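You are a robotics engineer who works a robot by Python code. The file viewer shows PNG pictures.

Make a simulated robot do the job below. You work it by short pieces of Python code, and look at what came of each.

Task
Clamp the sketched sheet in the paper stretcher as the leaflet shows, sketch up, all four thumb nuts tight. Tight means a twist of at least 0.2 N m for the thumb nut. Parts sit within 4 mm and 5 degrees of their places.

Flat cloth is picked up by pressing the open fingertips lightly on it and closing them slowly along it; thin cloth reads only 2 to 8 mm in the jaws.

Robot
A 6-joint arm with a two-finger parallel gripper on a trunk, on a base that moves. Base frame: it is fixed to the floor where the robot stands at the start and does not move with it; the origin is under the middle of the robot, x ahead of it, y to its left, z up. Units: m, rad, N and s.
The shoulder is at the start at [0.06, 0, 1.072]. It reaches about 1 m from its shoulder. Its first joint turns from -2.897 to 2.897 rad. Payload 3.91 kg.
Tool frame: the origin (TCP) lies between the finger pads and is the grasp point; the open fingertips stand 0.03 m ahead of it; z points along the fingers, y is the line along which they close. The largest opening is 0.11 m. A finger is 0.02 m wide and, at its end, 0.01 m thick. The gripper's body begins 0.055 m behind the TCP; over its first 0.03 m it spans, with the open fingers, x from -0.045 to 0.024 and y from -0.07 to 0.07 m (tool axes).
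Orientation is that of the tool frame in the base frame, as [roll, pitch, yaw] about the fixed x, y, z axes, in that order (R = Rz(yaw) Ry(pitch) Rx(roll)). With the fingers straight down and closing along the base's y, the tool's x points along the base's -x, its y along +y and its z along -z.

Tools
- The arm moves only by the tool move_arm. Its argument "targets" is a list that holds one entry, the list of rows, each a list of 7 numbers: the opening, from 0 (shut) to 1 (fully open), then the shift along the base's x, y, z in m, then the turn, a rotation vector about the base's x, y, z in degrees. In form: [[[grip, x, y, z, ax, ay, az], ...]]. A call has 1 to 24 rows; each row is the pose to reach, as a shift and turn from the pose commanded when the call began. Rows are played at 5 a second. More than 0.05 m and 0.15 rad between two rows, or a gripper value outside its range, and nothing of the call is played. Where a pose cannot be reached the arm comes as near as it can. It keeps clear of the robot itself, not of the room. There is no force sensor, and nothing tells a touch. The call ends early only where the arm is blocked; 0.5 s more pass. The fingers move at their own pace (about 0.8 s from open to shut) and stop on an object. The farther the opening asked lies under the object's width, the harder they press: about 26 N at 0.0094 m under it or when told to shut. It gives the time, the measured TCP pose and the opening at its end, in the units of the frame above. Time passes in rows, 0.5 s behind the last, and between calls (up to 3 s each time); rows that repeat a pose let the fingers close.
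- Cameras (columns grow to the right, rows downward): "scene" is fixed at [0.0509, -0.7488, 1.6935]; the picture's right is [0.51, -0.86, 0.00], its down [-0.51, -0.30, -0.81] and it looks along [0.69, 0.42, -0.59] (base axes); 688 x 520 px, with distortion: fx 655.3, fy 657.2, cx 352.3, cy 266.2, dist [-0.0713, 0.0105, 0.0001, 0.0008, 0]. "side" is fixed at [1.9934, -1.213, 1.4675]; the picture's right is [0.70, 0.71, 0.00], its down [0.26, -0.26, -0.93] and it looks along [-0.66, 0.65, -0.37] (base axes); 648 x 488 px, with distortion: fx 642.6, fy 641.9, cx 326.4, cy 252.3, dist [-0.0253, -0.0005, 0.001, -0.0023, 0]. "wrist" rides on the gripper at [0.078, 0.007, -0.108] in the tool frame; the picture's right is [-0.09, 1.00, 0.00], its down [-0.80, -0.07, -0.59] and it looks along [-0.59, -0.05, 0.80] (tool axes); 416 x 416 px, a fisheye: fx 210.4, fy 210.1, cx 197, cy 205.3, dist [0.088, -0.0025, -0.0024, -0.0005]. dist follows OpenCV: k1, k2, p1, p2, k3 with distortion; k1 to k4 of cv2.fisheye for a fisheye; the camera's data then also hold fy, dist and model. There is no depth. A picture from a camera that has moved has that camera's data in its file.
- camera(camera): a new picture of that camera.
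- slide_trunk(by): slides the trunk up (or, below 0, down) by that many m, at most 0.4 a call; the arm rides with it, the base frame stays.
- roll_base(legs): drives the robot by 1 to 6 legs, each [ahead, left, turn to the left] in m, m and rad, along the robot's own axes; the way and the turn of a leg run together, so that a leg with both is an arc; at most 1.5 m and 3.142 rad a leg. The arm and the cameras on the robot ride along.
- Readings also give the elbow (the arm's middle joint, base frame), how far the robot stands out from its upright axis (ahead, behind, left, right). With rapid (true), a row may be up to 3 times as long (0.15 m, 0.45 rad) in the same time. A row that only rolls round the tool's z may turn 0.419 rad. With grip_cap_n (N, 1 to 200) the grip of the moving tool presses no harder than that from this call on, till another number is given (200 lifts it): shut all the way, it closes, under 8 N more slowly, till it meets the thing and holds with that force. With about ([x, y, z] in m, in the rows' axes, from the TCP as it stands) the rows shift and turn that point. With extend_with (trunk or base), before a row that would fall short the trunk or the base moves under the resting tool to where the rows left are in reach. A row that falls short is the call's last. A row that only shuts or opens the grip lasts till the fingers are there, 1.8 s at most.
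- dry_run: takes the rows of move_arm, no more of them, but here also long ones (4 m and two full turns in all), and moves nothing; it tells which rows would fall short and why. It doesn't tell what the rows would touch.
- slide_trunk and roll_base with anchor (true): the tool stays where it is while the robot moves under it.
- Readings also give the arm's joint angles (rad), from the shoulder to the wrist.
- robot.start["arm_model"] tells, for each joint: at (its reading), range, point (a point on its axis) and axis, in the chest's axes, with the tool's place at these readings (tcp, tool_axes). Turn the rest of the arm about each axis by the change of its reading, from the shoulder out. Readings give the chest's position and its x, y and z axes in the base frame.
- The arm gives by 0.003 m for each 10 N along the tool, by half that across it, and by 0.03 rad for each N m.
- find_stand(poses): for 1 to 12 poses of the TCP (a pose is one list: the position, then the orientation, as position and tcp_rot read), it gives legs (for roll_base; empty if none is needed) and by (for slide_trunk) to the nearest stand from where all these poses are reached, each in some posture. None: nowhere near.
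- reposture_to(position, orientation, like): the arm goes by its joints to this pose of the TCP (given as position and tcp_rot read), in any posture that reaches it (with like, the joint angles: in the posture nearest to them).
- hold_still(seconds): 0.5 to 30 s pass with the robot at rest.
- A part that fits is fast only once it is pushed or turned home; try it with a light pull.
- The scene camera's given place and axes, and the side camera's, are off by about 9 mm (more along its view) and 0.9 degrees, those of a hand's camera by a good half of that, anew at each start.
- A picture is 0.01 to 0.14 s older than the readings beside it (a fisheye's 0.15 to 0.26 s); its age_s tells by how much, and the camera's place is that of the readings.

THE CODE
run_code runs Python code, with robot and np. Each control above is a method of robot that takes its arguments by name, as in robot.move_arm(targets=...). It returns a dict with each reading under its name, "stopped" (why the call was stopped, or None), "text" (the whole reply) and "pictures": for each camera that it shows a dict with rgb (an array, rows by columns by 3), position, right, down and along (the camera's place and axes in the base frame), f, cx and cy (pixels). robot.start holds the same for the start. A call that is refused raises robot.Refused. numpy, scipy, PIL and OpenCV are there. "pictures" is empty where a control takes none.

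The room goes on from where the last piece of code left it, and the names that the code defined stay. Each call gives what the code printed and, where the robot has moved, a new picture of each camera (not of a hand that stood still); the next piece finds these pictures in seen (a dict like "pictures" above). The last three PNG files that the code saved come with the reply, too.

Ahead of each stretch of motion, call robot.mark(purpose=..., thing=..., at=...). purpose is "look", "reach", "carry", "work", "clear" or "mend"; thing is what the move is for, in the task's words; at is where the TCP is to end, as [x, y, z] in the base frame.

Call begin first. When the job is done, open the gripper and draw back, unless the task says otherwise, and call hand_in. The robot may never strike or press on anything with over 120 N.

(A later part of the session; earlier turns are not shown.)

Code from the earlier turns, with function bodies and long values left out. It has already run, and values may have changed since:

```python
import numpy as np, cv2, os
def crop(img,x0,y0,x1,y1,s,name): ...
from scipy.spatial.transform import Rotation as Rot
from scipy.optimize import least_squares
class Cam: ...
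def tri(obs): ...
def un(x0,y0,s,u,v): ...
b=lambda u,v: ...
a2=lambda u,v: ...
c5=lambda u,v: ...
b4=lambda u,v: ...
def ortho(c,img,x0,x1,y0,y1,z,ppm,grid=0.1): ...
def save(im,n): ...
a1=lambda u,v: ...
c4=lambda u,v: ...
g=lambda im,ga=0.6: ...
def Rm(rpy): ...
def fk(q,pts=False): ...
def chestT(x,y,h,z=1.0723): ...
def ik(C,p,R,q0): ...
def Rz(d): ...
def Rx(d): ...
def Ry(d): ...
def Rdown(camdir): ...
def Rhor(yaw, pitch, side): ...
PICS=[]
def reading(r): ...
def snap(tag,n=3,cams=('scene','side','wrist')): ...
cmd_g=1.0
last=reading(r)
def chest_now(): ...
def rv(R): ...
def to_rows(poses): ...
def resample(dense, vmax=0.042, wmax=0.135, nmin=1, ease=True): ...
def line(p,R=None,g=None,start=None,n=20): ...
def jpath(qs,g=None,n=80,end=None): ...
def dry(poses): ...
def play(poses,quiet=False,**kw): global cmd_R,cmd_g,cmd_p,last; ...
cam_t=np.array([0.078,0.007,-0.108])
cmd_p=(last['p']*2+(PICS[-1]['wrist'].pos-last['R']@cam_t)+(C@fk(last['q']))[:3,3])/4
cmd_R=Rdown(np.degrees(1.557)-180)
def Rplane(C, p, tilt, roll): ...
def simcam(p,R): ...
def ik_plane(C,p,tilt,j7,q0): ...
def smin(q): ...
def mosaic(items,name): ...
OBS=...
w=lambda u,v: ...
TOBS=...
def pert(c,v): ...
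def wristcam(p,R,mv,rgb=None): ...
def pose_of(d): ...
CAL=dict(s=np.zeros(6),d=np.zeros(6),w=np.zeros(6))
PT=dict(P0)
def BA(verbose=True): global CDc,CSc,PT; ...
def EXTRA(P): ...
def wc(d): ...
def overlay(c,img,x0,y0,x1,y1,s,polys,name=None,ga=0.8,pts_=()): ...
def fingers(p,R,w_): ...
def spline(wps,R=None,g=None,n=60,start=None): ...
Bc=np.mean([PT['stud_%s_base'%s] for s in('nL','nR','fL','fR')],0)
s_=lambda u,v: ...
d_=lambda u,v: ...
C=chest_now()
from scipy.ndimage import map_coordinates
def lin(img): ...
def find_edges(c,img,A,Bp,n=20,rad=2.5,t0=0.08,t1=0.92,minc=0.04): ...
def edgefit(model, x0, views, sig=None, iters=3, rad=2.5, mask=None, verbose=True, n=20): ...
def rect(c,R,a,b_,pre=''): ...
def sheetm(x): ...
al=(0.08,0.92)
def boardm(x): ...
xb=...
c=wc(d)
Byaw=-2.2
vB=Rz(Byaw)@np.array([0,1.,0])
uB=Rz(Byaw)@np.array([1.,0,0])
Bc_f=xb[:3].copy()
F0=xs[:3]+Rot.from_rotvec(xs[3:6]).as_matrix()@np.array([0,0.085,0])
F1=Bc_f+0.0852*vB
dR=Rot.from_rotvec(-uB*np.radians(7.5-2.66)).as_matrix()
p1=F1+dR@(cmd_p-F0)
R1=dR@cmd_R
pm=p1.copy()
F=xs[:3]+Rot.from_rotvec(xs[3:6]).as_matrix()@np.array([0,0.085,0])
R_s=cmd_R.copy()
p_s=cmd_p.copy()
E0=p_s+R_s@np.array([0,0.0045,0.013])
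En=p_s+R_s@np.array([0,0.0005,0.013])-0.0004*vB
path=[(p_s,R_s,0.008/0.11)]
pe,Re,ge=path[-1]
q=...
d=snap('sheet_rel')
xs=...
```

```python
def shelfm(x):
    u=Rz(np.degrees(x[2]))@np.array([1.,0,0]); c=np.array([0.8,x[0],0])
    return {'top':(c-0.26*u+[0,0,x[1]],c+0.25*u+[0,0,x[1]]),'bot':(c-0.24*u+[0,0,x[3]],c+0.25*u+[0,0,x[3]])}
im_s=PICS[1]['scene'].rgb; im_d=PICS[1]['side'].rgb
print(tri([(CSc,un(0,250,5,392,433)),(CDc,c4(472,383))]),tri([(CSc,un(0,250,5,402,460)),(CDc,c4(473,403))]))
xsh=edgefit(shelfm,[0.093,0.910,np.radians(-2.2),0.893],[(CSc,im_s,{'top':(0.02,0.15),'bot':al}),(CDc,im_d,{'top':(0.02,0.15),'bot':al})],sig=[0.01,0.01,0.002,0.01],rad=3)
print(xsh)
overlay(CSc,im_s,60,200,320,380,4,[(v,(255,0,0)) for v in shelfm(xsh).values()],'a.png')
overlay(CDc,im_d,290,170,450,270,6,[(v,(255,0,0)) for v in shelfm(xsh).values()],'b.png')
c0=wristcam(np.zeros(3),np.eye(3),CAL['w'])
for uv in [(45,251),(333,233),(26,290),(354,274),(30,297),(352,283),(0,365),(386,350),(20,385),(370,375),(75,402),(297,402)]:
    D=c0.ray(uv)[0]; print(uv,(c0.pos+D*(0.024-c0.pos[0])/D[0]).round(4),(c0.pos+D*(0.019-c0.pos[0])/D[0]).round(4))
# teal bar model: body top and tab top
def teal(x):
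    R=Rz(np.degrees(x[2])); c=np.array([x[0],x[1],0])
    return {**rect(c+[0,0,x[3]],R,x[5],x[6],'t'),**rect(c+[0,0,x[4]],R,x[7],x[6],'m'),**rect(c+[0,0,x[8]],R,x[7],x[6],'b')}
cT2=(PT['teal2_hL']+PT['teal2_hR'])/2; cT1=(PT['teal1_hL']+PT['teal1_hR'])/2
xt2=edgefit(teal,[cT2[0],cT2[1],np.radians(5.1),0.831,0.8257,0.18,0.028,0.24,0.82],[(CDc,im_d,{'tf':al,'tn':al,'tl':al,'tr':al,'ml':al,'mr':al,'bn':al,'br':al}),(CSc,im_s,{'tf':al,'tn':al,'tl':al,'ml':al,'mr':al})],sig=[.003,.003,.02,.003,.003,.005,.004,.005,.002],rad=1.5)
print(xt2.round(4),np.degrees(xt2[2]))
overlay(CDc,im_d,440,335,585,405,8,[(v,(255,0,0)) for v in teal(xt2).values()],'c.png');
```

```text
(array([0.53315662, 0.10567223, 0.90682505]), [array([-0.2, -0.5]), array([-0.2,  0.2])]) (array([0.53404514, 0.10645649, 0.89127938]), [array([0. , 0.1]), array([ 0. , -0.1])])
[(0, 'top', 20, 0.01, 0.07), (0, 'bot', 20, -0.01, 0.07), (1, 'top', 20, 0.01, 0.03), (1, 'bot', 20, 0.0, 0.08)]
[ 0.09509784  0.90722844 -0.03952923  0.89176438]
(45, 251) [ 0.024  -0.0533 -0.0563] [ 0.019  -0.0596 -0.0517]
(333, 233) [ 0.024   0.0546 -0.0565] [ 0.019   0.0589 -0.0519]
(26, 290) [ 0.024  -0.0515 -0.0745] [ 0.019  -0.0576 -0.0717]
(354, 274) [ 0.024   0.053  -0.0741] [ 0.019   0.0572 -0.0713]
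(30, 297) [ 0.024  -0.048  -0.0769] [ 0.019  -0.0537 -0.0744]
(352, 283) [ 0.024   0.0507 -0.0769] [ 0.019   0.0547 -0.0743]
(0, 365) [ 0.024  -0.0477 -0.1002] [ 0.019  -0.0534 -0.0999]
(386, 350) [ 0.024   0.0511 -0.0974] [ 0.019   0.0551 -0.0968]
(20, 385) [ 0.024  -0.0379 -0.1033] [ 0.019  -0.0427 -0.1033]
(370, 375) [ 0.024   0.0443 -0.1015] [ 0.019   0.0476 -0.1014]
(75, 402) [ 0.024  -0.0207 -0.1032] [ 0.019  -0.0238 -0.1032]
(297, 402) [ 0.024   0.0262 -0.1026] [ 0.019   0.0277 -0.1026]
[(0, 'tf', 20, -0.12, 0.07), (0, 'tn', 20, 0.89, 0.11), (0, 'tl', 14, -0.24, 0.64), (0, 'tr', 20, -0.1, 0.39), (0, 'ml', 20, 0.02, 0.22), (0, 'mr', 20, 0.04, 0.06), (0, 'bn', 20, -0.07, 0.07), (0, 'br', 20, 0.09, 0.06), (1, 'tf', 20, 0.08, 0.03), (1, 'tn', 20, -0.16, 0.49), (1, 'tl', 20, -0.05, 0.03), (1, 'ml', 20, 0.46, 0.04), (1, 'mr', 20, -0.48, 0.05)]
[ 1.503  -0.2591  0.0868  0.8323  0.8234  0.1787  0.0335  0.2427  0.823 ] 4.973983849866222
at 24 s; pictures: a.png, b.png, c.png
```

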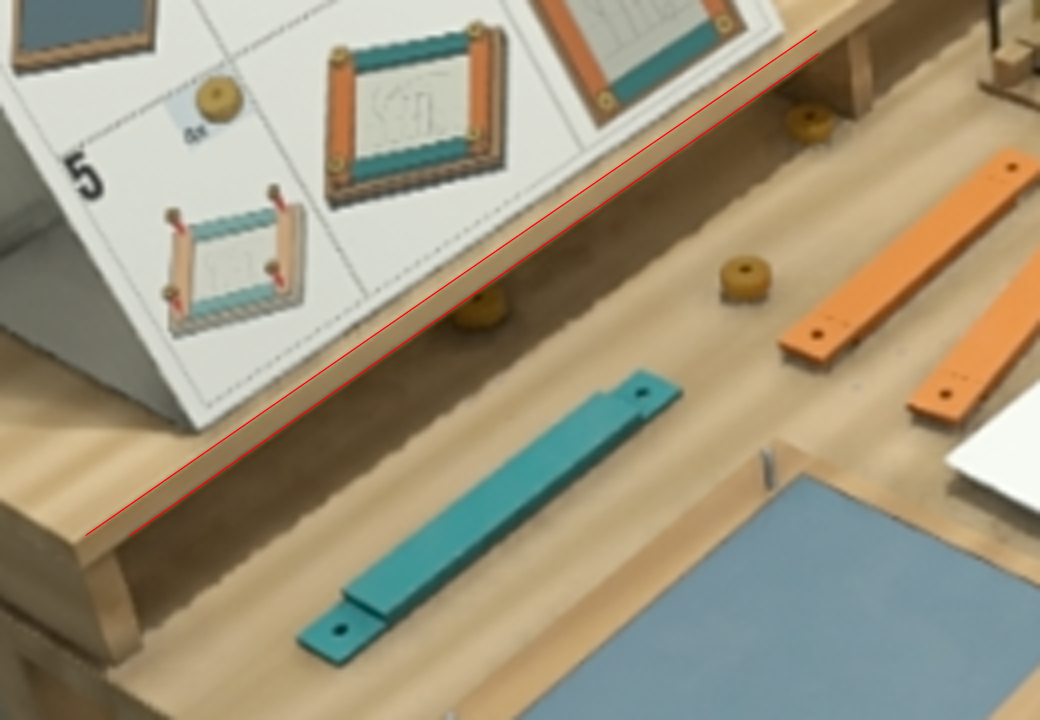

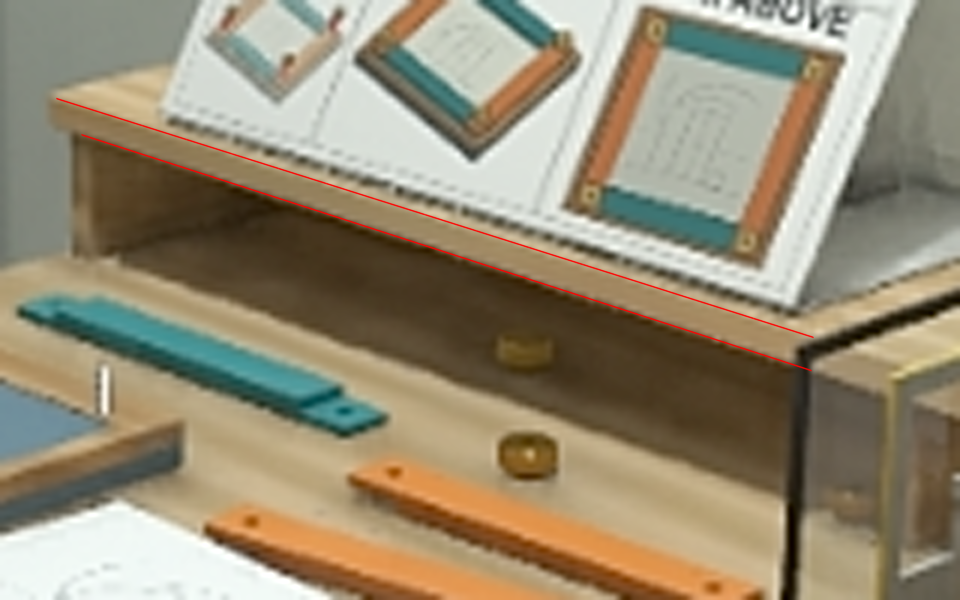

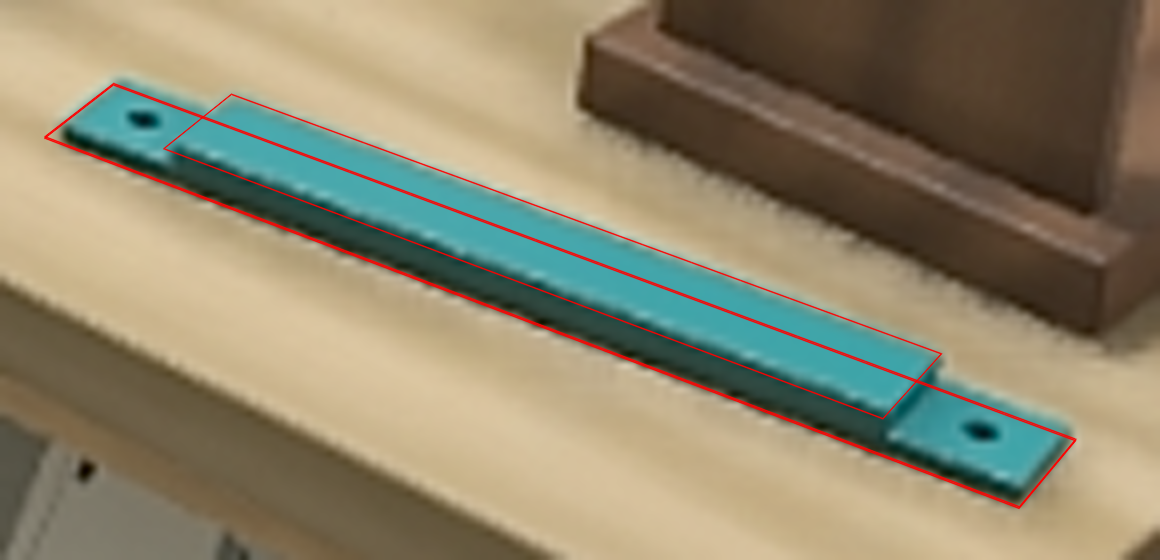

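```python
C=chest_now()
pV=np.array([0.65,-0.225,0.985]); RV=Rdown(-1.6)
qa,Ra=ik_plane(C,np.array([0.662,-0.285,0.935]),48,-1.42,[-0.2,0.7,0,1.8,0,-0.3,0])
qV,e=ik(C,pV,RV,[-0.2,0.8,0,1.4,0,0.9,-1.3]); print(qa.round(2),qV.round(2),e)
qm=qa+0.45*(qV-qa)
dense=jpath([last['q'],qa,qV],g=0.05/0.11,end=(pV,RV))
path=resample(dense)
q=last['q']
for p,R,g_ in path:
    q,e=ik(C,p,R,q); print(p.round(3),R[:,2].round(2),q.round(2),round(smin(q),3))
print(robot.dry_run(targets=[to_rows(path)])['text'])
C2=chestT(0.87,-0.66,np.pi/2)
for nm,p,R in [('teal1',[0.714,0.034,0.853],Rdown(-1.6)),('teal2',[1.503,-0.257,0.853],Rdown(5)),('teal2hi',[1.503,-0.257,0.95],Rdown(5)),('fL',[0.57,-0.079,0.9],Rdown(-90)),('nR',[0.773,-0.272,0.9],Rdown(-90)),('nutD',[1.356,-0.136,0.855],Rdown(-90)),('nutA',[0.923,0.044,0.855],Rdown(-90))]:
    q,e=ik(C2,np.array(p),R,[0,0.5,0,1.5,0,1.2,0]); print(nm,q.round(2),round(e,4),round(smin(q),3))
```

```text
[-0.19  0.79  0.    1.84  0.   -0.33 -1.42] [-0.19  0.9   0.    1.08  0.    1.16 -1.37] 2.1882653131705458e-14
[ 0.668 -0.29   0.912] [-0.03  0.76 -0.64] [-0.22  0.84  0.    1.82  0.32 -0.4  -1.7 ] -0.053
[ 0.663 -0.286  0.932] [-0.13  0.73 -0.68] [-0.18  0.79  0.    1.84 -0.01 -0.32 -1.41] -0.048
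[ 0.663 -0.284  0.923] [-0.11  0.64 -0.76] [-0.19  0.79  0.    1.78 -0.01 -0.14 -1.38] -0.021
[ 0.66  -0.271  0.922] [-0.09  0.54 -0.84] [-0.19  0.8   0.    1.67  0.01  0.09 -1.4 ] 0.015
[ 0.657 -0.257  0.927] [-0.07  0.43 -0.9 ] [-0.19  0.81  0.    1.55  0.    0.33 -1.38] 0.053
[ 0.655 -0.244  0.938] [-0.05  0.31 -0.95] [-0.19  0.83  0.    1.42  0.    0.57 -1.37] 0.091
[ 0.652 -0.234  0.954] [-0.03  0.19 -0.98] [-0.19  0.86  0.    1.29  0.    0.81 -1.37] 0.124
[ 0.651 -0.227  0.974] [-0.01  0.06 -1.  ] [-0.19  0.88  0.    1.15  0.    1.04 -1.37] 0.134
[ 0.65  -0.225  0.985] [ 0.  0. -1.] [-0.19  0.9   0.    1.08  0.    1.16 -1.37] 0.133
every row is in reach
teal1 [-0.34  1.15  0.    0.99  0.    1.   -1.2 ] 0.0 0.125
teal2 [ 0.98  1.3   0.    0.64  0.    1.2  -2.64] 0.0 0.101
teal2hi [ 0.98  1.18  0.    0.62  0.    1.35 -2.64] 0.0 0.099
fL [-0.63  0.98  0.    1.2   0.    0.96  0.63] 0.0 0.135
nR [-0.48  0.64  0.    2.03  0.    0.48  0.47] 0.0 0.081
nutD [ 0.71  1.19  0.    0.89  0.    1.06 -0.71] 0.0 0.12
nutA [-0.02  1.14  0.    1.01  0.    0.99  0.02] 0.0 0.126
at 24 s; pictures: scene, wrist, side
```

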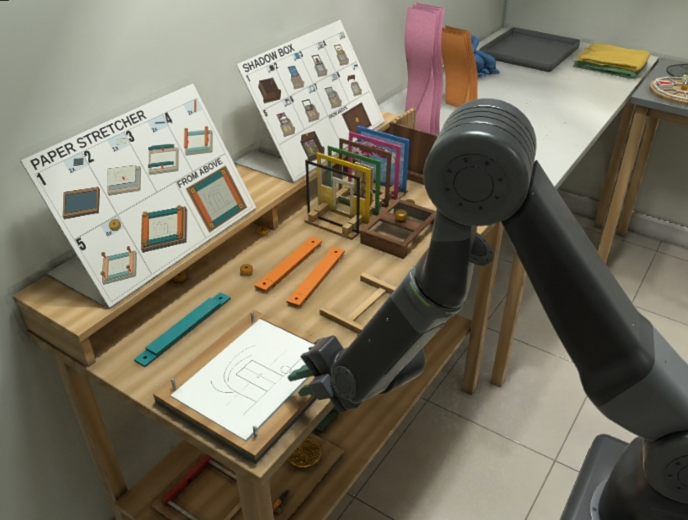

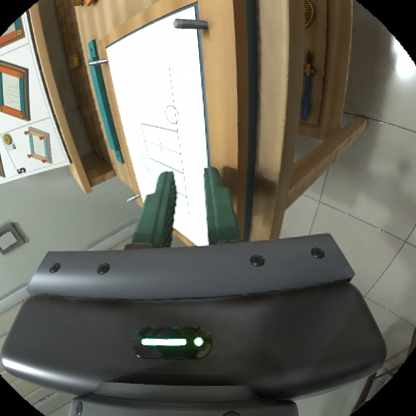

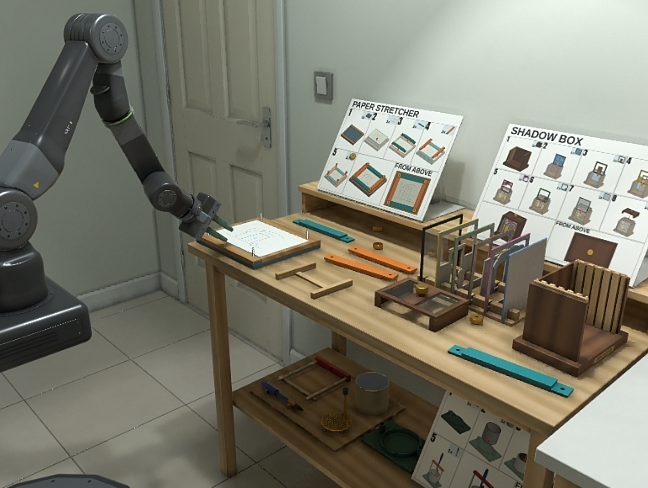

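```python
qb,Rb=ik_plane(C,np.array([0.656,-0.262,0.962]),28,-1.39,qa)
path=resample(jpath([last['q'],qa,qb,qV],g=0.05/0.11,end=(pV,RV)),wmax=0.125)
path[0]=(path[0][0],path[0][1],cmd_g)
print([p[2].round(3) for p,_,_ in path])
robot.mark(purpose='reach',thing='first teal bar',at=[0.714,0.034,0.853])
play(path); d=snap('V1')
crop(g(d['wrist'].rgb,1),40,40,380,260,4,'a.png')
```

```text
[np.float64(0.907), np.float64(0.932), np.float64(0.939), np.float64(0.947), np.float64(0.959), np.float64(0.97), np.float64(0.977), np.float64(0.981), np.float64(0.984), np.float64(0.985)]
t 26.5 cmd [ 0.65  -0.225  0.985] err mm [-1.  -1.6  1.1] rot mrad [ 3.  1. -3.] g 0.0506 q [-0.194  0.892  0.     1.087  0.     1.159 -1.36 ] trunk [-0.487, 0.053] None ["joints allow a turn about the tool's z of: [4.363, -1.571]"]
at 26 s; pictures: scene, wrist, side, a.png
```

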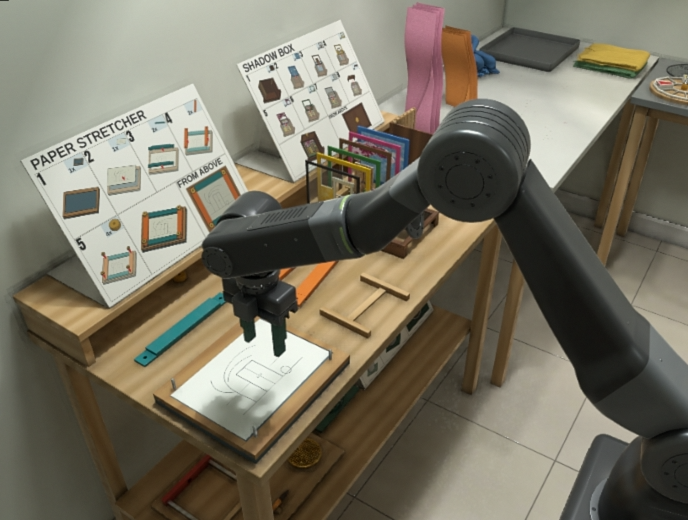

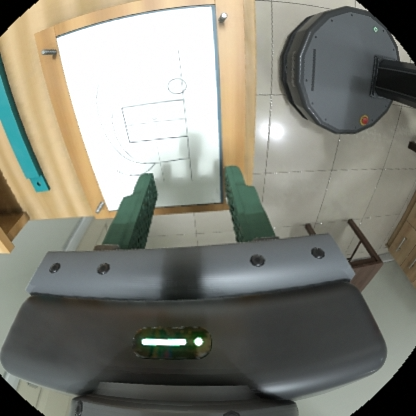

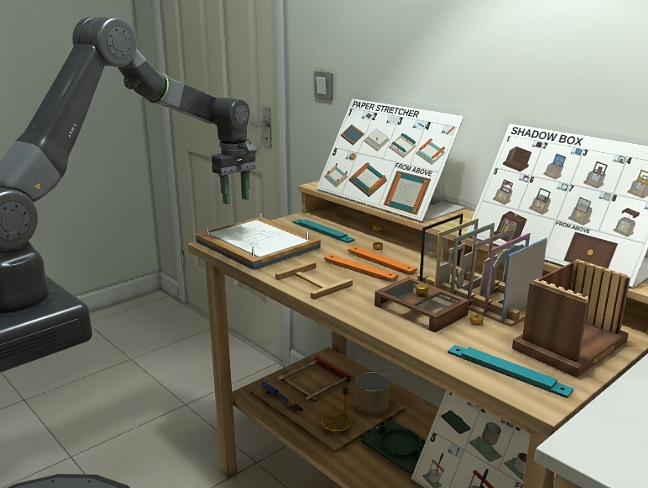

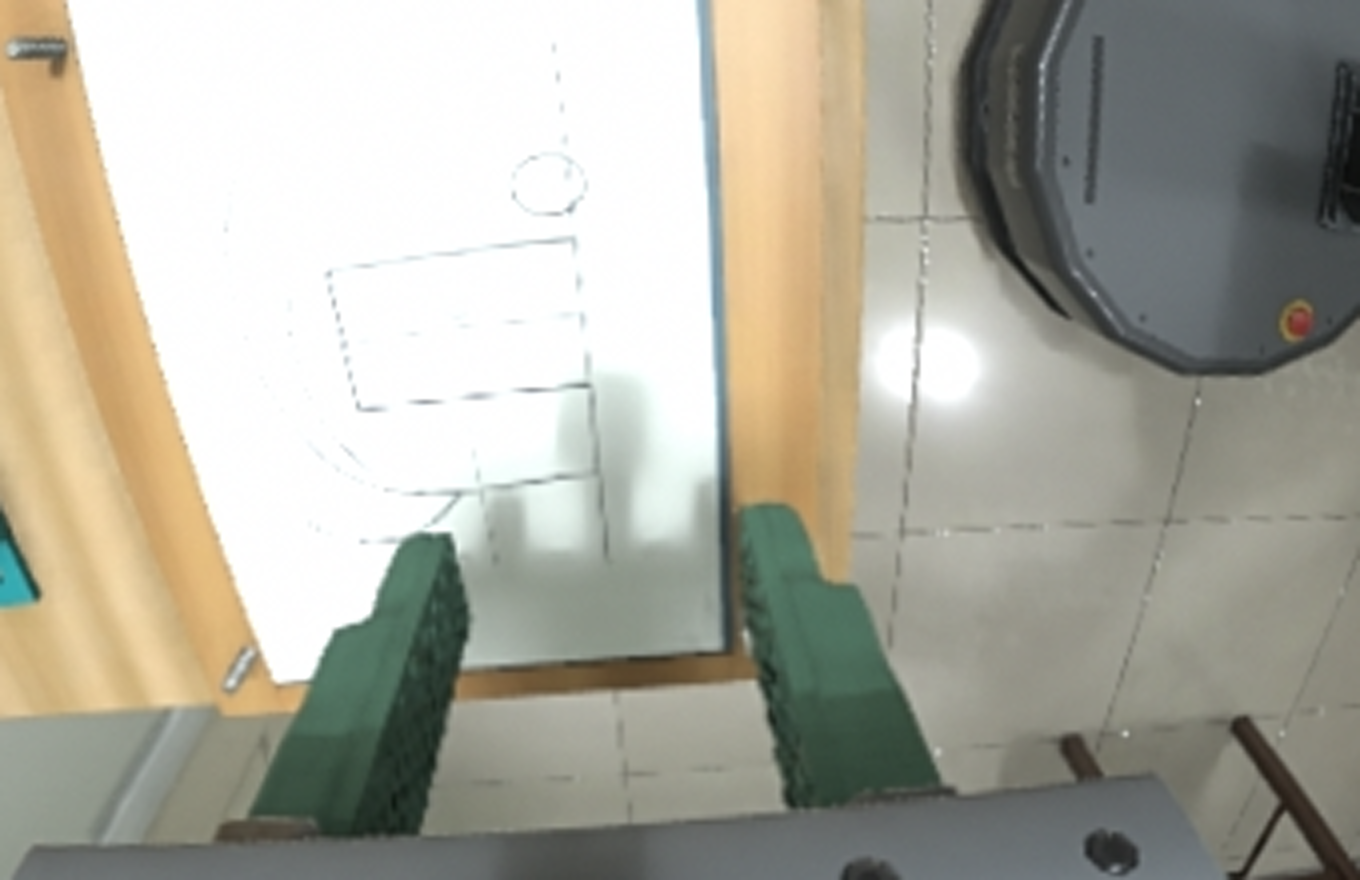

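```python
bx,by,bh=0.6955,-0.9038,1.557
dv=Rz(-np.degrees(bh))@np.array([0.87-bx,-0.665-by,0])
robot.mark(purpose='reach',thing='first teal bar',at=[0.714,0.034,0.853])
r=robot.roll_base(legs=[[float(dv[0]),float(dv[1]),0.0]]); print(r['text'])
prev=last; last=reading(r)
cw=Cam(robot.camera(camera='wrist')['pictures']['wrist'])
ests=[last['p'],cw.pos-last['R']@cam_t,(chest_now()@fk(last['q']))[:3,3]]; print(np.round(ests,4))
dh=last['base'][2]-1.557; print(dh,rv(last['R']@prev['R'].T))
cmd_p=(2*ests[0]+ests[1]+ests[2])/4; cmd_p[2]=0.985; cmd_R=Rz(np.degrees(dh))@cmd_R
d=snap('V2')
crop(g(d['wrist'].rgb,1),40,0,400,260,3.5,'a.png')
```

```text
time: 28.8
position: [0.822, 0.0113, 0.9857]
tcp_rot: [-3.139, 0.001, -0.029]
grip_width: 0.0506
joint angles: [-0.194, 0.892, 0.0, 1.089, 0.0, 1.157, -1.36]
elbow: [0.815, -0.3077, 1.3807]
trunk travel left (down, up): [-0.487, 0.053]
robot x, y, heading: [0.866, -0.668, 1.557]
stands out: [0.734, 0.28, 0.28, 0.28]
chest position: [0.8668, -0.6661, 1.0718]
chest axes: [[0.015, 0.9999, -0.0019], [-0.9999, 0.015, -0.0003], [-0.0003, 0.0019, 1.0]]
[[0.822  0.0113 0.9857]
 [0.8214 0.0114 0.9856]
 [0.8211 0.0099 0.985 ]]
0.0 [-5.89143827e-20 -1.31449598e-19  2.00000000e-03]
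at 29 s; pictures: scene, wrist, side, a.png
```

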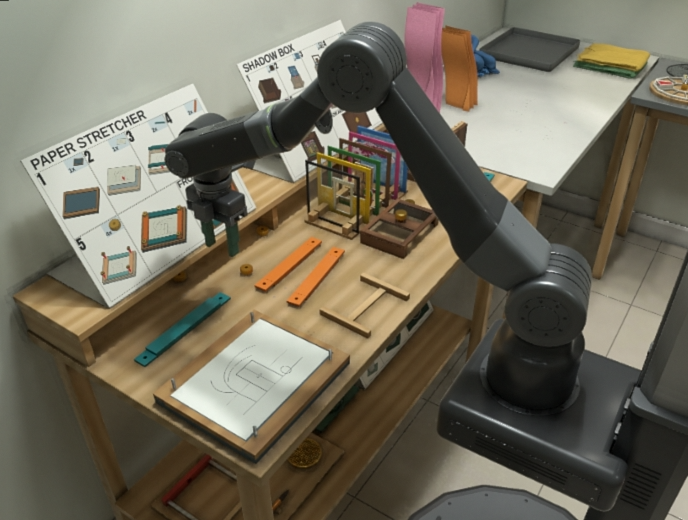

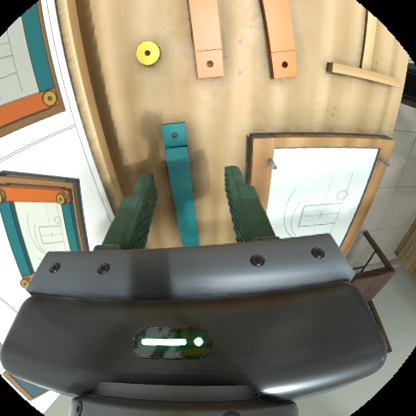

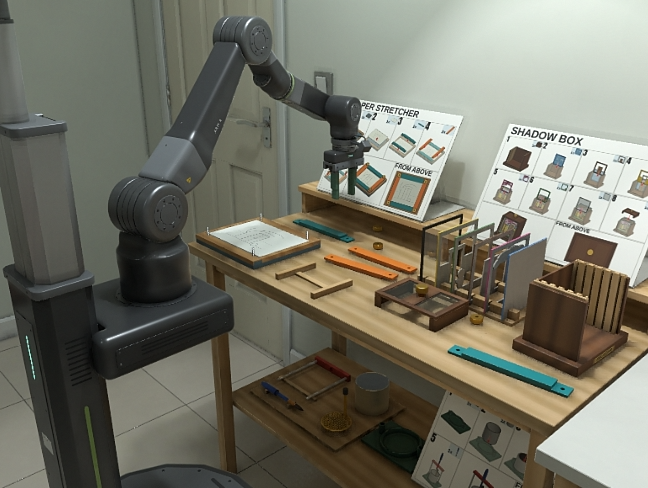

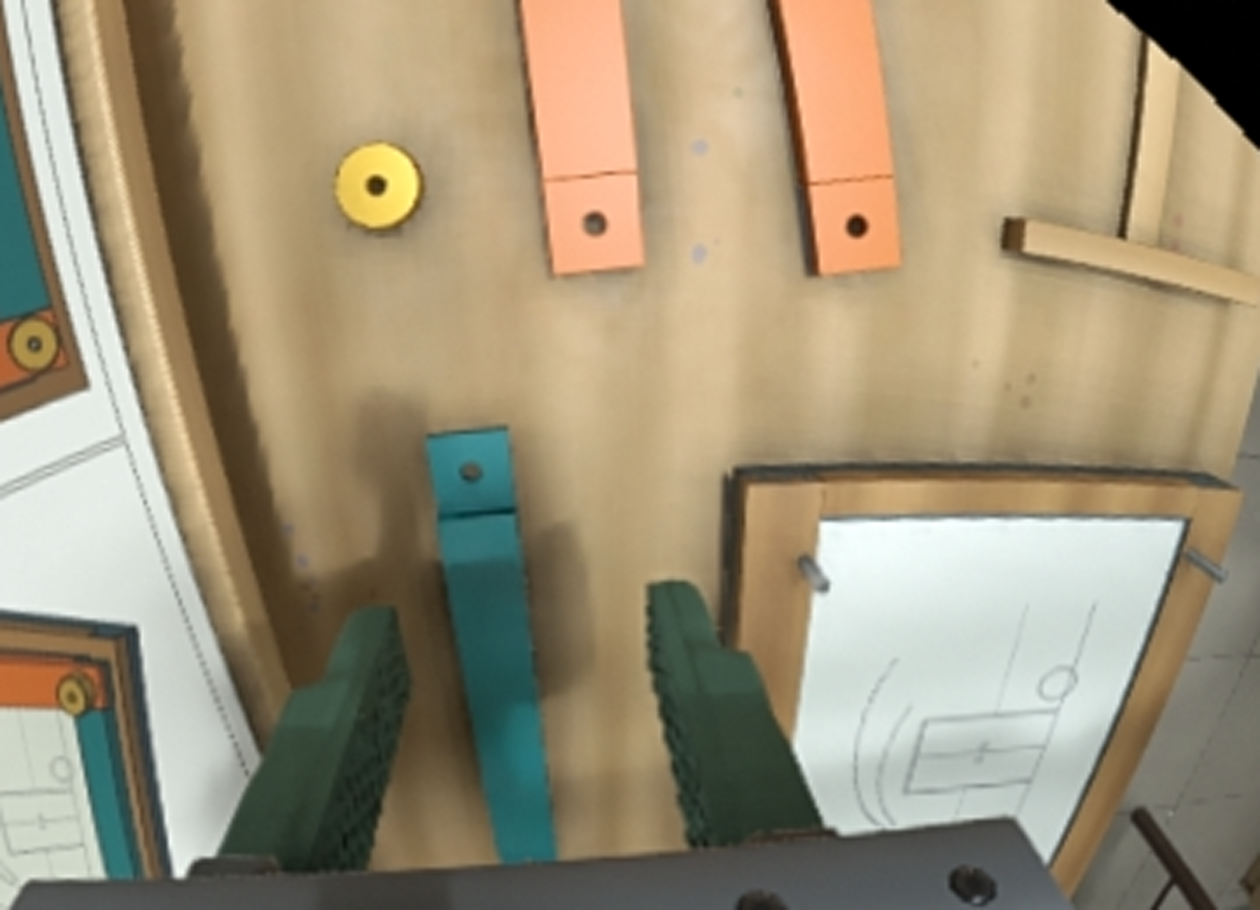

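```python
TAG={d['tag']:i for i,d in enumerate(PICS)}; print(TAG)
def patches(c,names,name,half=10,s=10,cols=6,P=None,ga=0.9):
    P=P or PT; tiles=[]; org={}
    for k in names:
        uv=c.proj(P[k])[0]; x0,y0=int(round(uv[0]))-half,int(round(uv[1]))-half; org[k]=(x0,y0)
        im=np.pad(g(c.rgb,ga),((60,60),(60,60),(0,0)))[y0+60:y0+60+2*half,x0+60:x0+60+2*half]
        t=cv2.resize(im,None,fx=s,fy=s,interpolation=cv2.INTER_CUBIC)
        q=((uv-[x0,y0]+.5)*s-.5).round().astype(int); cv2.drawMarker(t,(int(q[0]),int(q[1])),(255,0,0),cv2.MARKER_CROSS,7,1); cv2.putText(t,k,(2,12),0,0.42,(255,0,255),1); tiles.append(t)
    n=2*half*s
    while len(tiles)%cols: tiles.append(np.zeros((n,n,3),np.uint8))
    save(np.vstack([np.hstack(tiles[i:i+cols]) for i in range(0,len(tiles),cols)]),name)
    def conv(k,u,v):
        i=names.index(k); return un(*org[k],s,u-(i%cols)*n,v-(i//cols)*n)
    return conv
Rb=Rz(Byaw)
for k,(sx,sy) in dict(nL=(-1,-1),nR=(1,-1),fL=(-1,1),fR=(1,1)).items():
    PT['S_'+k]=xs[:3]+Rb@np.array([sx*0.12,sy*0.085,0]); PT['S_'+k][2]=0.845
    PT['O_'+k]=Bc_f+Rb@np.array([sx*0.136,sy*0.1157,0]); PT['I_'+k]=Bc_f+Rb@np.array([sx*0.1225,sy*0.0872,0])
cvA=patches(wc(PICS[TAG['V2']]),['stud_fR_top','stud_fR_base','stud_nR_top','stud_nR_base','S_fR','S_nR','O_fR','O_nR','teal1_hR','or1_hL','or2_hL','nutA'],'a.png')
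cvB=patches(wc(PICS[TAG['V1']]),['stud_fR_top','stud_fR_base','stud_nR_top','stud_nR_base','stud_fL_top','stud_fL_base','S_fR','S_nR','S_fL','S_nL','O_fR','teal1_hL'],'b.png')
cvC=patches(wc(PICS[TAG['sheet_rel']]),['stud_fR_top','stud_fR_base','stud_nR_top','stud_nR_base','stud_fL_top','stud_fL_base','S_fR','S_nR','O_fR','teal1_hR','teal1_hL'],'c.png')
```

```text
{'start': 0, 'stand1': 1, 'L1': 2, 'pre_sheet': 3, 'grip_sheet': 4, 'sheet_lift': 5, 'sheet_hover': 6, 'sheet_down': 7, 'sheet_rel': 8, 'V1': 9, 'V2': 10}
at 29 s; pictures: a.png, b.png, c.png
```

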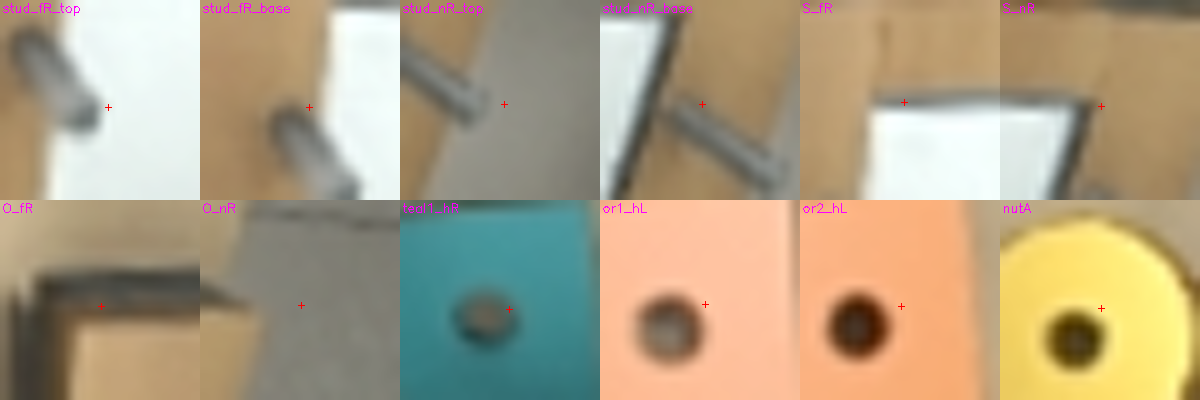

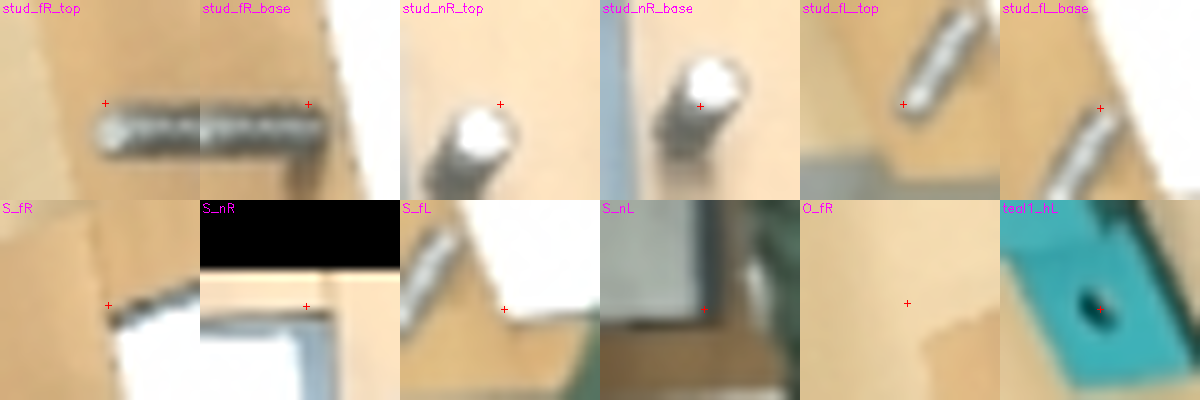

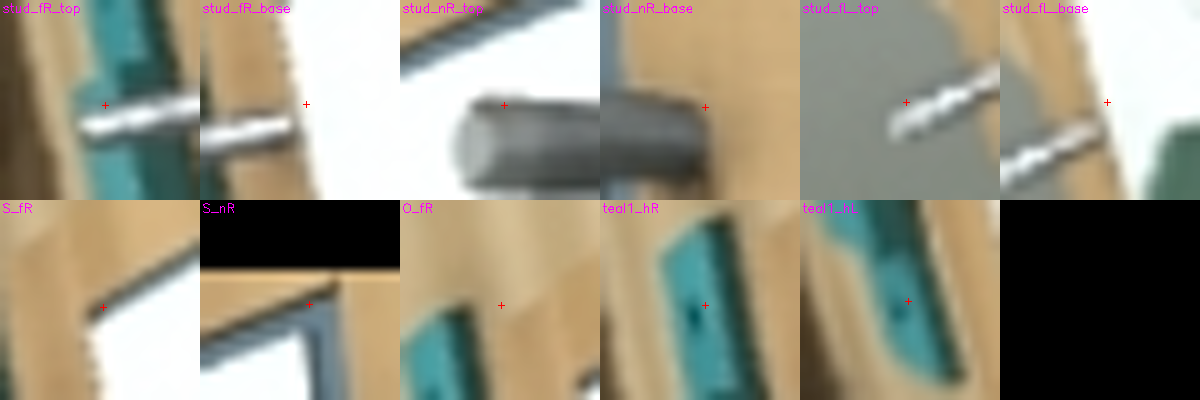

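```python
def addobs(tag,cv,dct,sg=0.4):
    for k,uv in dct.items(): OBS.append(('wrist',TAG[tag],k,cv(k,*uv),sg*(1.8 if 'base' in k else 1)))
addobs('V2',cvA,dict(stud_fR_top=(80,115),stud_fR_base=(291,126),stud_nR_top=(475,111),stud_nR_base=(674,112),S_fR=(874,107),S_nR=(1076,108),O_fR=(77,320),O_nR=(265,314),teal1_hR=(486,320),or1_hL=(670,329),or2_hL=(858,326),nutA=(1076,340)))
addobs('V1',cvB,dict(stud_fR_top=(112,133),stud_fR_base=(308,129),stud_nR_top=(483,134),stud_nR_base=(682,134),stud_fL_top=(912,108),stud_fL_base=(1106,114),S_fR=(114,333),S_nR=(296,335),S_fL=(511,321),S_nL=(699,315),O_fR=(921,343),teal1_hL=(1097,312)))
addobs('sheet_rel',cvC,dict(stud_fR_top=(85,128),stud_fR_base=(292,128),stud_nR_top=(473,149),stud_nR_base=(697,143),stud_fL_top=(894,127),stud_fL_base=(1099,132),S_fR=(88,326),S_nR=(303,328),O_fR=(476,338),teal1_hR=(693,316),teal1_hL=(899,312)))
OBS+= [('wrist',TAG['sheet_hover'],'stud_fR_top',un(180,0,12,104,542),0.5),('wrist',TAG['sheet_hover'],'stud_nR_top',un(180,0,12,216,72),0.7),('wrist',TAG['sheet_down'],'stud_nR_top',un(140,0,4,95,40),0.7)]
# edge fits of the fixed cameras as point observations
for k in ('nL','nR','fL','fR'):
    for pre in 'SO':
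        OBS+=[('scene',None,pre+'_'+k,CSc.proj(PT[pre+'_'+k])[0],0.3),('side',None,pre+'_'+k,CDc.proj(PT[pre+'_'+k])[0],0.3)]
OBS[:]=[o for o in OBS if not o[2].startswith('board_c')]
TOBS[:]=[(o[0],o[1],(np.sign(o[2][0])*0.009,np.sign(o[2][1])*0.0557,0.0298),o[3],0.7) if o[0]=='wrist' else o for o in TOBS]
def EXTRA(P):
    r=[]
    for grp in (['sheet_nL','sheet_nR','sheet_fL','sheet_fR'],['or1_hL','or1_hR','or2_hL','or2_hR'],['teal1_hL','teal1_hR','teal2_hL','teal2_hR'],['stud_%s_top'%s for s in('nL','nR','fL','fR')],['stud_%s_base'%s for s in('nL','nR','fL','fR')]+['O_'+s for s in ('nL','nR','fL','fR')],['S_'+s for s in ('nL','nR','fL','fR')],['table_nL','table_nR']):
        z=np.array([P[k][2] for k in grp]); r+=list((z-z.mean())/0.0002)
    for s in('nL','nR','fL','fR'): r+=list((P['stud_%s_top'%s]-P['stud_%s_base'%s])[:2]/0.0001)
    a,b_,c_,d_=[P['stud_%s_top'%s] for s in('nL','nR','fL','fR')]
    r+=list((a+d_-b_-c_)[:2]/0.0001)+[(np.linalg.norm(a-d_)-np.linalg.norm(b_-c_))/0.0001]
    r+=list(((a+b_+c_+d_)/4-sum(P['O_'+s] for s in('nL','nR','fL','fR'))/4)[:2]/0.0003)
    return r
P,SG=BA()
for k in P: print(k,P[k].round(4),(SG[k]*1e3).round(1))
for i,d in enumerate(PICS):
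    if 'pose' in d: print(d['tag'],((d['pose'][0]-d['cmd'][0])*1e3).round(1),(rv(d['pose'][1]@d['cmd'][1].T)*1e3).round(1),'read',(rv(d['rd']['R']@d['cmd'][1].T)*1e3).round(1))
```

```text
scene None rms 0.3 [('stud_fL_base', [0.3, -1.1]), ('knob', [-0.0, 1.0])]
side None rms 0.23 [('teal1_hL', [1.2, 0.1])]
wrist 2 rms 0.54 [('stud_nR_top', [-0.1, 2.1]), ('table_nL', [0.4, -1.1]), ('knob', [-0.4, 1.3])]
wrist 10 rms 0.26 []
wrist 9 rms 0.3 []
wrist 8 rms 0.56 [('stud_nR_base', [-1.8, 0.2]), ('O_fR', [1.3, -0.6])]
wrist 6 rms 0.21 []
wrist 7 rms 0.2 []
tool wrist 1 (np.float64(0.009), np.float64(0.0557), 0.0298) [-0.4  0.7]
tool side 1 (0.01, -0.062, 0.03) [-0.8 -0. ]
tool side 2 (0.01, 0.055, 0.03) [1.  0.1]
tool side 2 (-0.01, 0.055, 0.03) [0.7 0. ]
tool side 2 (-0.01, -0.061, 0.03) [-1.  -0.1]
tool scene 2 (0.01, 0.06, 0.03) [ 1.2 -0.4]
scene [  8.2   2.5   5.7 -11.2   7.5   4.9] side [ -1.5  -8.5   3.5  -2.1  -3.2 -10.1] wrist [ -2.3   3.5   3.  -13.8  -0.5   1. ] +- [0.4 0.4 0.5 1.6 1.8 1.6]
O_fL [ 0.5385 -0.0537  0.8452] [0.9 0.9 0.6]
O_fR [ 0.81   -0.0644  0.8453] [0.7 0.7 0.6]
O_nL [ 0.5298 -0.2856  0.8452] [0.8 0.8 0.6]
O_nR [ 0.8017 -0.2958  0.8452] [0.7 0.7 0.6]
S_fL [ 0.5528 -0.0833  0.845 ] [0.8 0.8 0.6]
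S_fR [ 0.7938 -0.0924  0.8449] [0.6 0.7 0.6]
S_nL [ 0.5465 -0.2537  0.845 ] [0.7 0.7 0.6]
S_nR [ 0.7873 -0.2632  0.8449] [0.5 0.6 0.6]
knob [ 1.2343 -0.1711  0.8749] [1.7 1.6 1.5]
leaf_BL [0.6127 0.1142 0.9109] [1.2 1.6 1.3]
leaf_BR [1.0304 0.0951 0.9141] [1.4 1.6 1.3]
leaf_TL [0.6162 0.2623 1.1748] [1.3 1.9 1.3]
leaf_TR [1.0362 0.2453 1.1746] [1.5 1.7 1.3]
nutA [0.9216 0.0457 0.8328] [0.9 1.  1.5]
nutB [0.8264 0.1539 0.8314] [1.7 2.2 1.9]
nutD [ 1.3559 -0.1351  0.836 ] [1.9 2.  1.6]
or1_hL [ 0.8996 -0.0207  0.8309] [0.8 0.9 0.8]
or1_hR [ 1.0838 -0.0223  0.831 ] [1.2 1.3 0.8]
or2_hL [ 0.895  -0.1076  0.8309] [0.7 0.8 0.7]
or2_hR [ 1.0784 -0.0885  0.831 ] [1.2 1.2 0.8]
sheet_fL [ 0.8471 -0.1428  0.8368] [0.9 1.1 0.7]
sheet_fR [ 1.086  -0.1626  0.8368] [1.2 1.2 0.7]
sheet_nL [ 0.8326 -0.3103  0.8367] [0.9 0.9 0.7]
sheet_nR [ 1.0709 -0.3307  0.8367] [1.1 0.9 0.7]
stud_fL_base [ 0.5684 -0.0784  0.8452] [0.7 0.7 0.6]
stud_fL_top [ 0.5684 -0.0784  0.8684] [0.7 0.7 0.5]
stud_fR_base [ 0.779  -0.0867  0.8452] [0.6 0.7 0.6]
stud_fR_top [ 0.779  -0.0866  0.8684] [0.6 0.7 0.5]
stud_nL_base [ 0.5612 -0.2631  0.8452] [0.7 0.6 0.6]
stud_nL_top [ 0.5612 -0.2631  0.8684] [0.7 0.6 0.5]
stud_nR_base [ 0.7717 -0.2714  0.8451] [0.5 0.6 0.6]
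stud_nR_top [ 0.7717 -0.2714  0.8685] [0.5 0.6 0.5]
table_nL [ 0.516  -0.3032  0.818 ] [1.4 1.3 1.2]
table_nR [ 1.6441 -0.3468  0.818 ] [2.  2.2 1.2]
teal1_hL [0.6083 0.0393 0.8251] [0.9 1.2 0.7]
teal1_hR [0.8189 0.0324 0.8251] [0.8 0.9 0.7]
teal2_hL [ 1.3981 -0.265   0.8251] [1.6 1.5 0.7]
teal2_hR [ 1.6069 -0.2461  0.8251] [1.8 1.9 0.8]
start [-0.  -0.1 -0. ] [-0.  0. -0.] read [0. 0. 0.]
stand1 [0.2 0.1 0. ] [1.2 1.6 0.5] read [2.  2.6 0.6]
L1 [-0.9 -0.2  0.3] [ 0.7 -0.7 -0.1] read [ 0.6  0.2 -1. ]
sheet_hover [ 0.5 -0.2 -0.3] [-2.9 -0.9  0.5] read [-4.6 -1.8  0.8]
sheet_down [-1.   0.2 -0.1] [-4.3  0.4  0.5] read [-7.1  0.4  0.8]
sheet_rel [-0.1  1.9 -1.5] [-1.2  0.8 -0.3] read [ 0.6  0.8 -0.5]
V1 [-0.1 -0.4  1.6] [ 2.4  0.1 -2.6] read [ 2.6  0.9 -3.1]
V2 [ 0.1 -1.1  0.7] [ 0.9  0.4 -0.1] read [ 2.6  0.9 -1.1]
at 29 s; pictures: none, as the robot has not moved
```

```python
ZT=0.819
def barpose(a,b_):
    c=(PT[a]+PT[b_])/2; v=PT[b_]-PT[a]; return c,np.degrees(np.arctan2(v[1],v[0]))
cT,yT=barpose('teal1_hL','teal1_hR'); print(cT,yT)
pg=cT+0.008*(Rz(yT)@[1,0,0]); pg[2]=ZT+0.0335
robot.mark(purpose='reach',thing='first teal bar',at=pg.tolist())
path=resample(spline([pg+[0.012,-0.003,0.045],pg+[0,0,0.015],pg],R=Rdown(yT)),vmax=0.03)
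path+=[(pg,Rdown(yT),0.0)]
play(path); d=snap('teal1_grip')
crop(g(d['wrist'].rgb,0.9),80,0,340,260,4,'a.png')
```

```text
[0.71361821 0.03587342 0.82507198] -1.863538875500562
t 31.4 cmd [0.7216 0.0356 0.8525] err mm [ 0.6 -1.7  1.3] rot mrad [-2. -4. -1.] g 0.029 q [-0.339  1.154  0.     0.972 -0.002  1.016 -1.215] trunk [-0.487, 0.053] None ["joints allow a turn about the tool's z of: [4.189, -1.745]"]
at 31 s; pictures: scene, wrist, side, a.png
```

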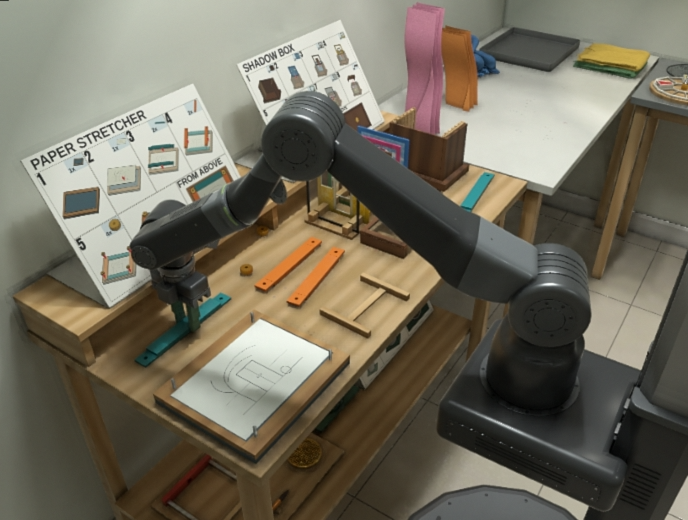

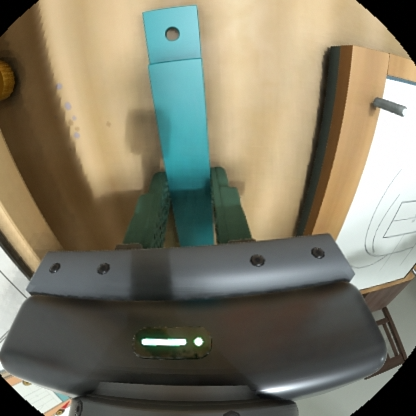

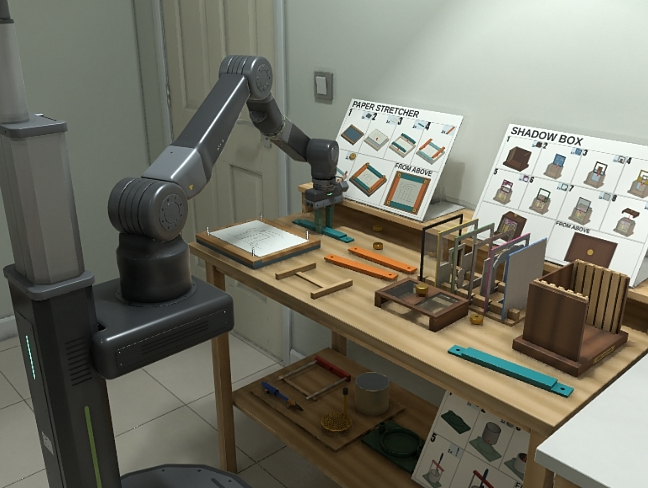

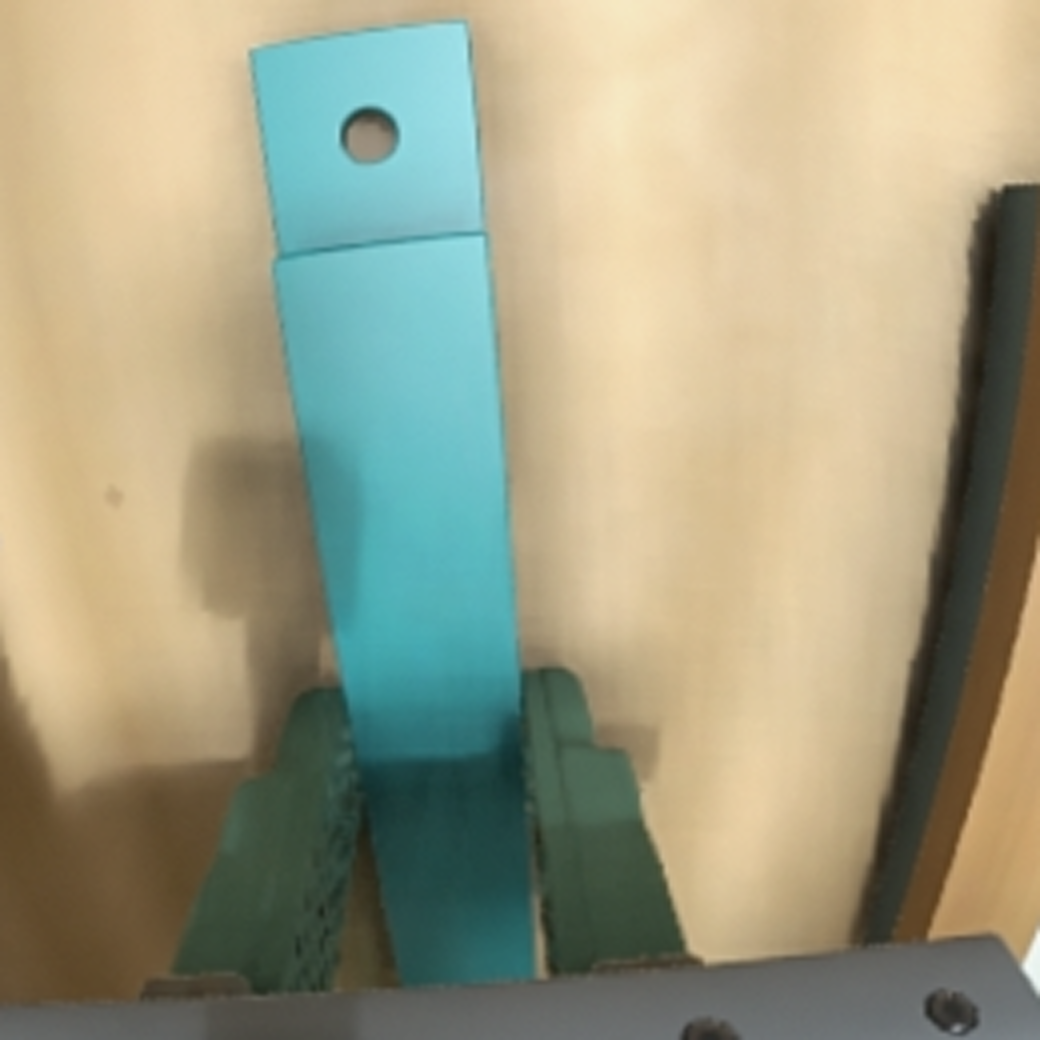

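```python
def toolcam(d): return wristcam(np.zeros(3),np.eye(3),CAL['w'],d['wrist'].rgb)
def circ(c,R,r,pre,n=12):
    a=np.linspace(0,2*np.pi,n+1); rr=r/np.cos(np.pi/n)**0.5
    P=[c+R@np.array([rr*np.cos(t),rr*np.sin(t),0]) for t in a]
    return {pre+str(i):(P[i],P[i+1]) for i in range(n)}
def fit_circle(c,img,P,r,R=np.eye(3),rad=2.5,arc=None,it=3,minc=0.05,fixr=False):
    # circle in the plane through P with axes R; returns centre, radius, n
    P=np.array(P,float); nrm=R[:,2]
    for k in range(it):
        Q=[]
        for a in np.linspace(0,2*np.pi,40,endpoint=False):
            if arc is not None and not arc(np.degrees(a)): continue
            e=R@[np.cos(a),np.sin(a),0]; t=R@[-np.sin(a),np.cos(a),0]
            o=find_edges(c,img,P+r*e-1e-4*t,P+r*e+1e-4*t,n=1,t0=.5,t1=.5,rad=rad,minc=minc)
            if o:
                D=c.ray(o[0][1])[0]; X=c.pos+D*((P-c.pos)@nrm)/(D@nrm); Q.append((R.T@(X-P))[:2])
        Q=np.array(Q)
        s_=least_squares(lambda v:np.r_[(np.linalg.norm(Q-v[:2],axis=1)-v[2])/0.0002,(v[2]-r)/(1e-6 if fixr else 1)],[0,0,r],loss='cauchy',x_scale=1e-3)
        P=P+R@[s_.x[0],s_.x[1],0]; r=s_.x[2]
    return P,r,len(Q),np.median(np.abs(s_.fun))*0.2
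def bar_in_hand(d,hx,ztop,ztab,show=None):
    c=toolcam(d)
    def m(x):
        R=Rz(np.degrees(x[2]))@Ry(np.degrees(x[4])); h=np.array([x[0],x[1],0]); W=0.015
        f=lambda a,b_,z: np.array([0,0,x[3]])+Rz(np.degrees(x[2]))@np.array([0,0,0])+h+R@np.array([a,b_,z])
        dz=ztab-ztop
        return {'a':(f(-0.018,W,0),f(-0.15,W,0)),'b':(f(-0.018,-W,0),f(-0.15,-W,0)),'c':(f(0.014,W,dz),f(-0.012,W,dz)),'d':(f(0.014,-W,dz),f(-0.012,-W,dz))}
    x=edgefit(m,[hx,0,0,ztop,0],[(c,c.rgb,{'a':(0,0.5),'b':(0,0.5),'c':al,'d':al})],sig=[1e-6,.003,.02,.003,.01],verbose=False)
    x=edgefit(m,x,[(c,c.rgb,{'a':(0,0.98),'b':(0,0.98),'c':al,'d':al})],sig=[1e-6,.003,.02,.003,.01],n=30)
    H,r,n,e=fit_circle(c,c.rgb,[hx,x[1],x[3]+ztab-ztop],0.004,rad=4)
    H,r,n,e=fit_circle(c,c.rgb,H,r,rad=2)
    print('edge y %.4f yaw %.2f deg ztop %.4f pitch %.2f | hole'%(x[1],np.degrees(x[2]),x[3],np.degrees(x[4])),H.round(4),'r %.4f'%r,n,round(e,2))
    if show: overlay(c,c.rgb,120,0,260,250,4,[(v,(255,0,0)) for v in m(x).values()]+[(v,(255,0,0)) for v in circ(H,np.eye(3),r,'h').values()],show)
    return H,np.degrees(x[2]),np.degrees(x[4])
H,yb,pb=bar_in_hand(d,0.097,0.0215,0.0275,'a.png')
c=wc(d); print(c.proj(PT['stud_fR_top']))
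cv=patches(c,['stud_fR_top','stud_fR_base','O_fR'],'b.png',cols=3)
```

```text
[(0, 'a', 30, 0.08, 0.77), (0, 'b', 29, 0.05, 0.48), (0, 'c', 30, -0.01, 0.15), (0, 'd', 30, -0.02, 0.11)]
edge y -0.0000 yaw 0.07 deg ztop 0.0242 pitch -0.74 | hole [0.0965 0.0003 0.0302] r 0.0041 40 0.02
[[405.1178485  109.16019356]]
at 31 s; pictures: a.png, b.png
```

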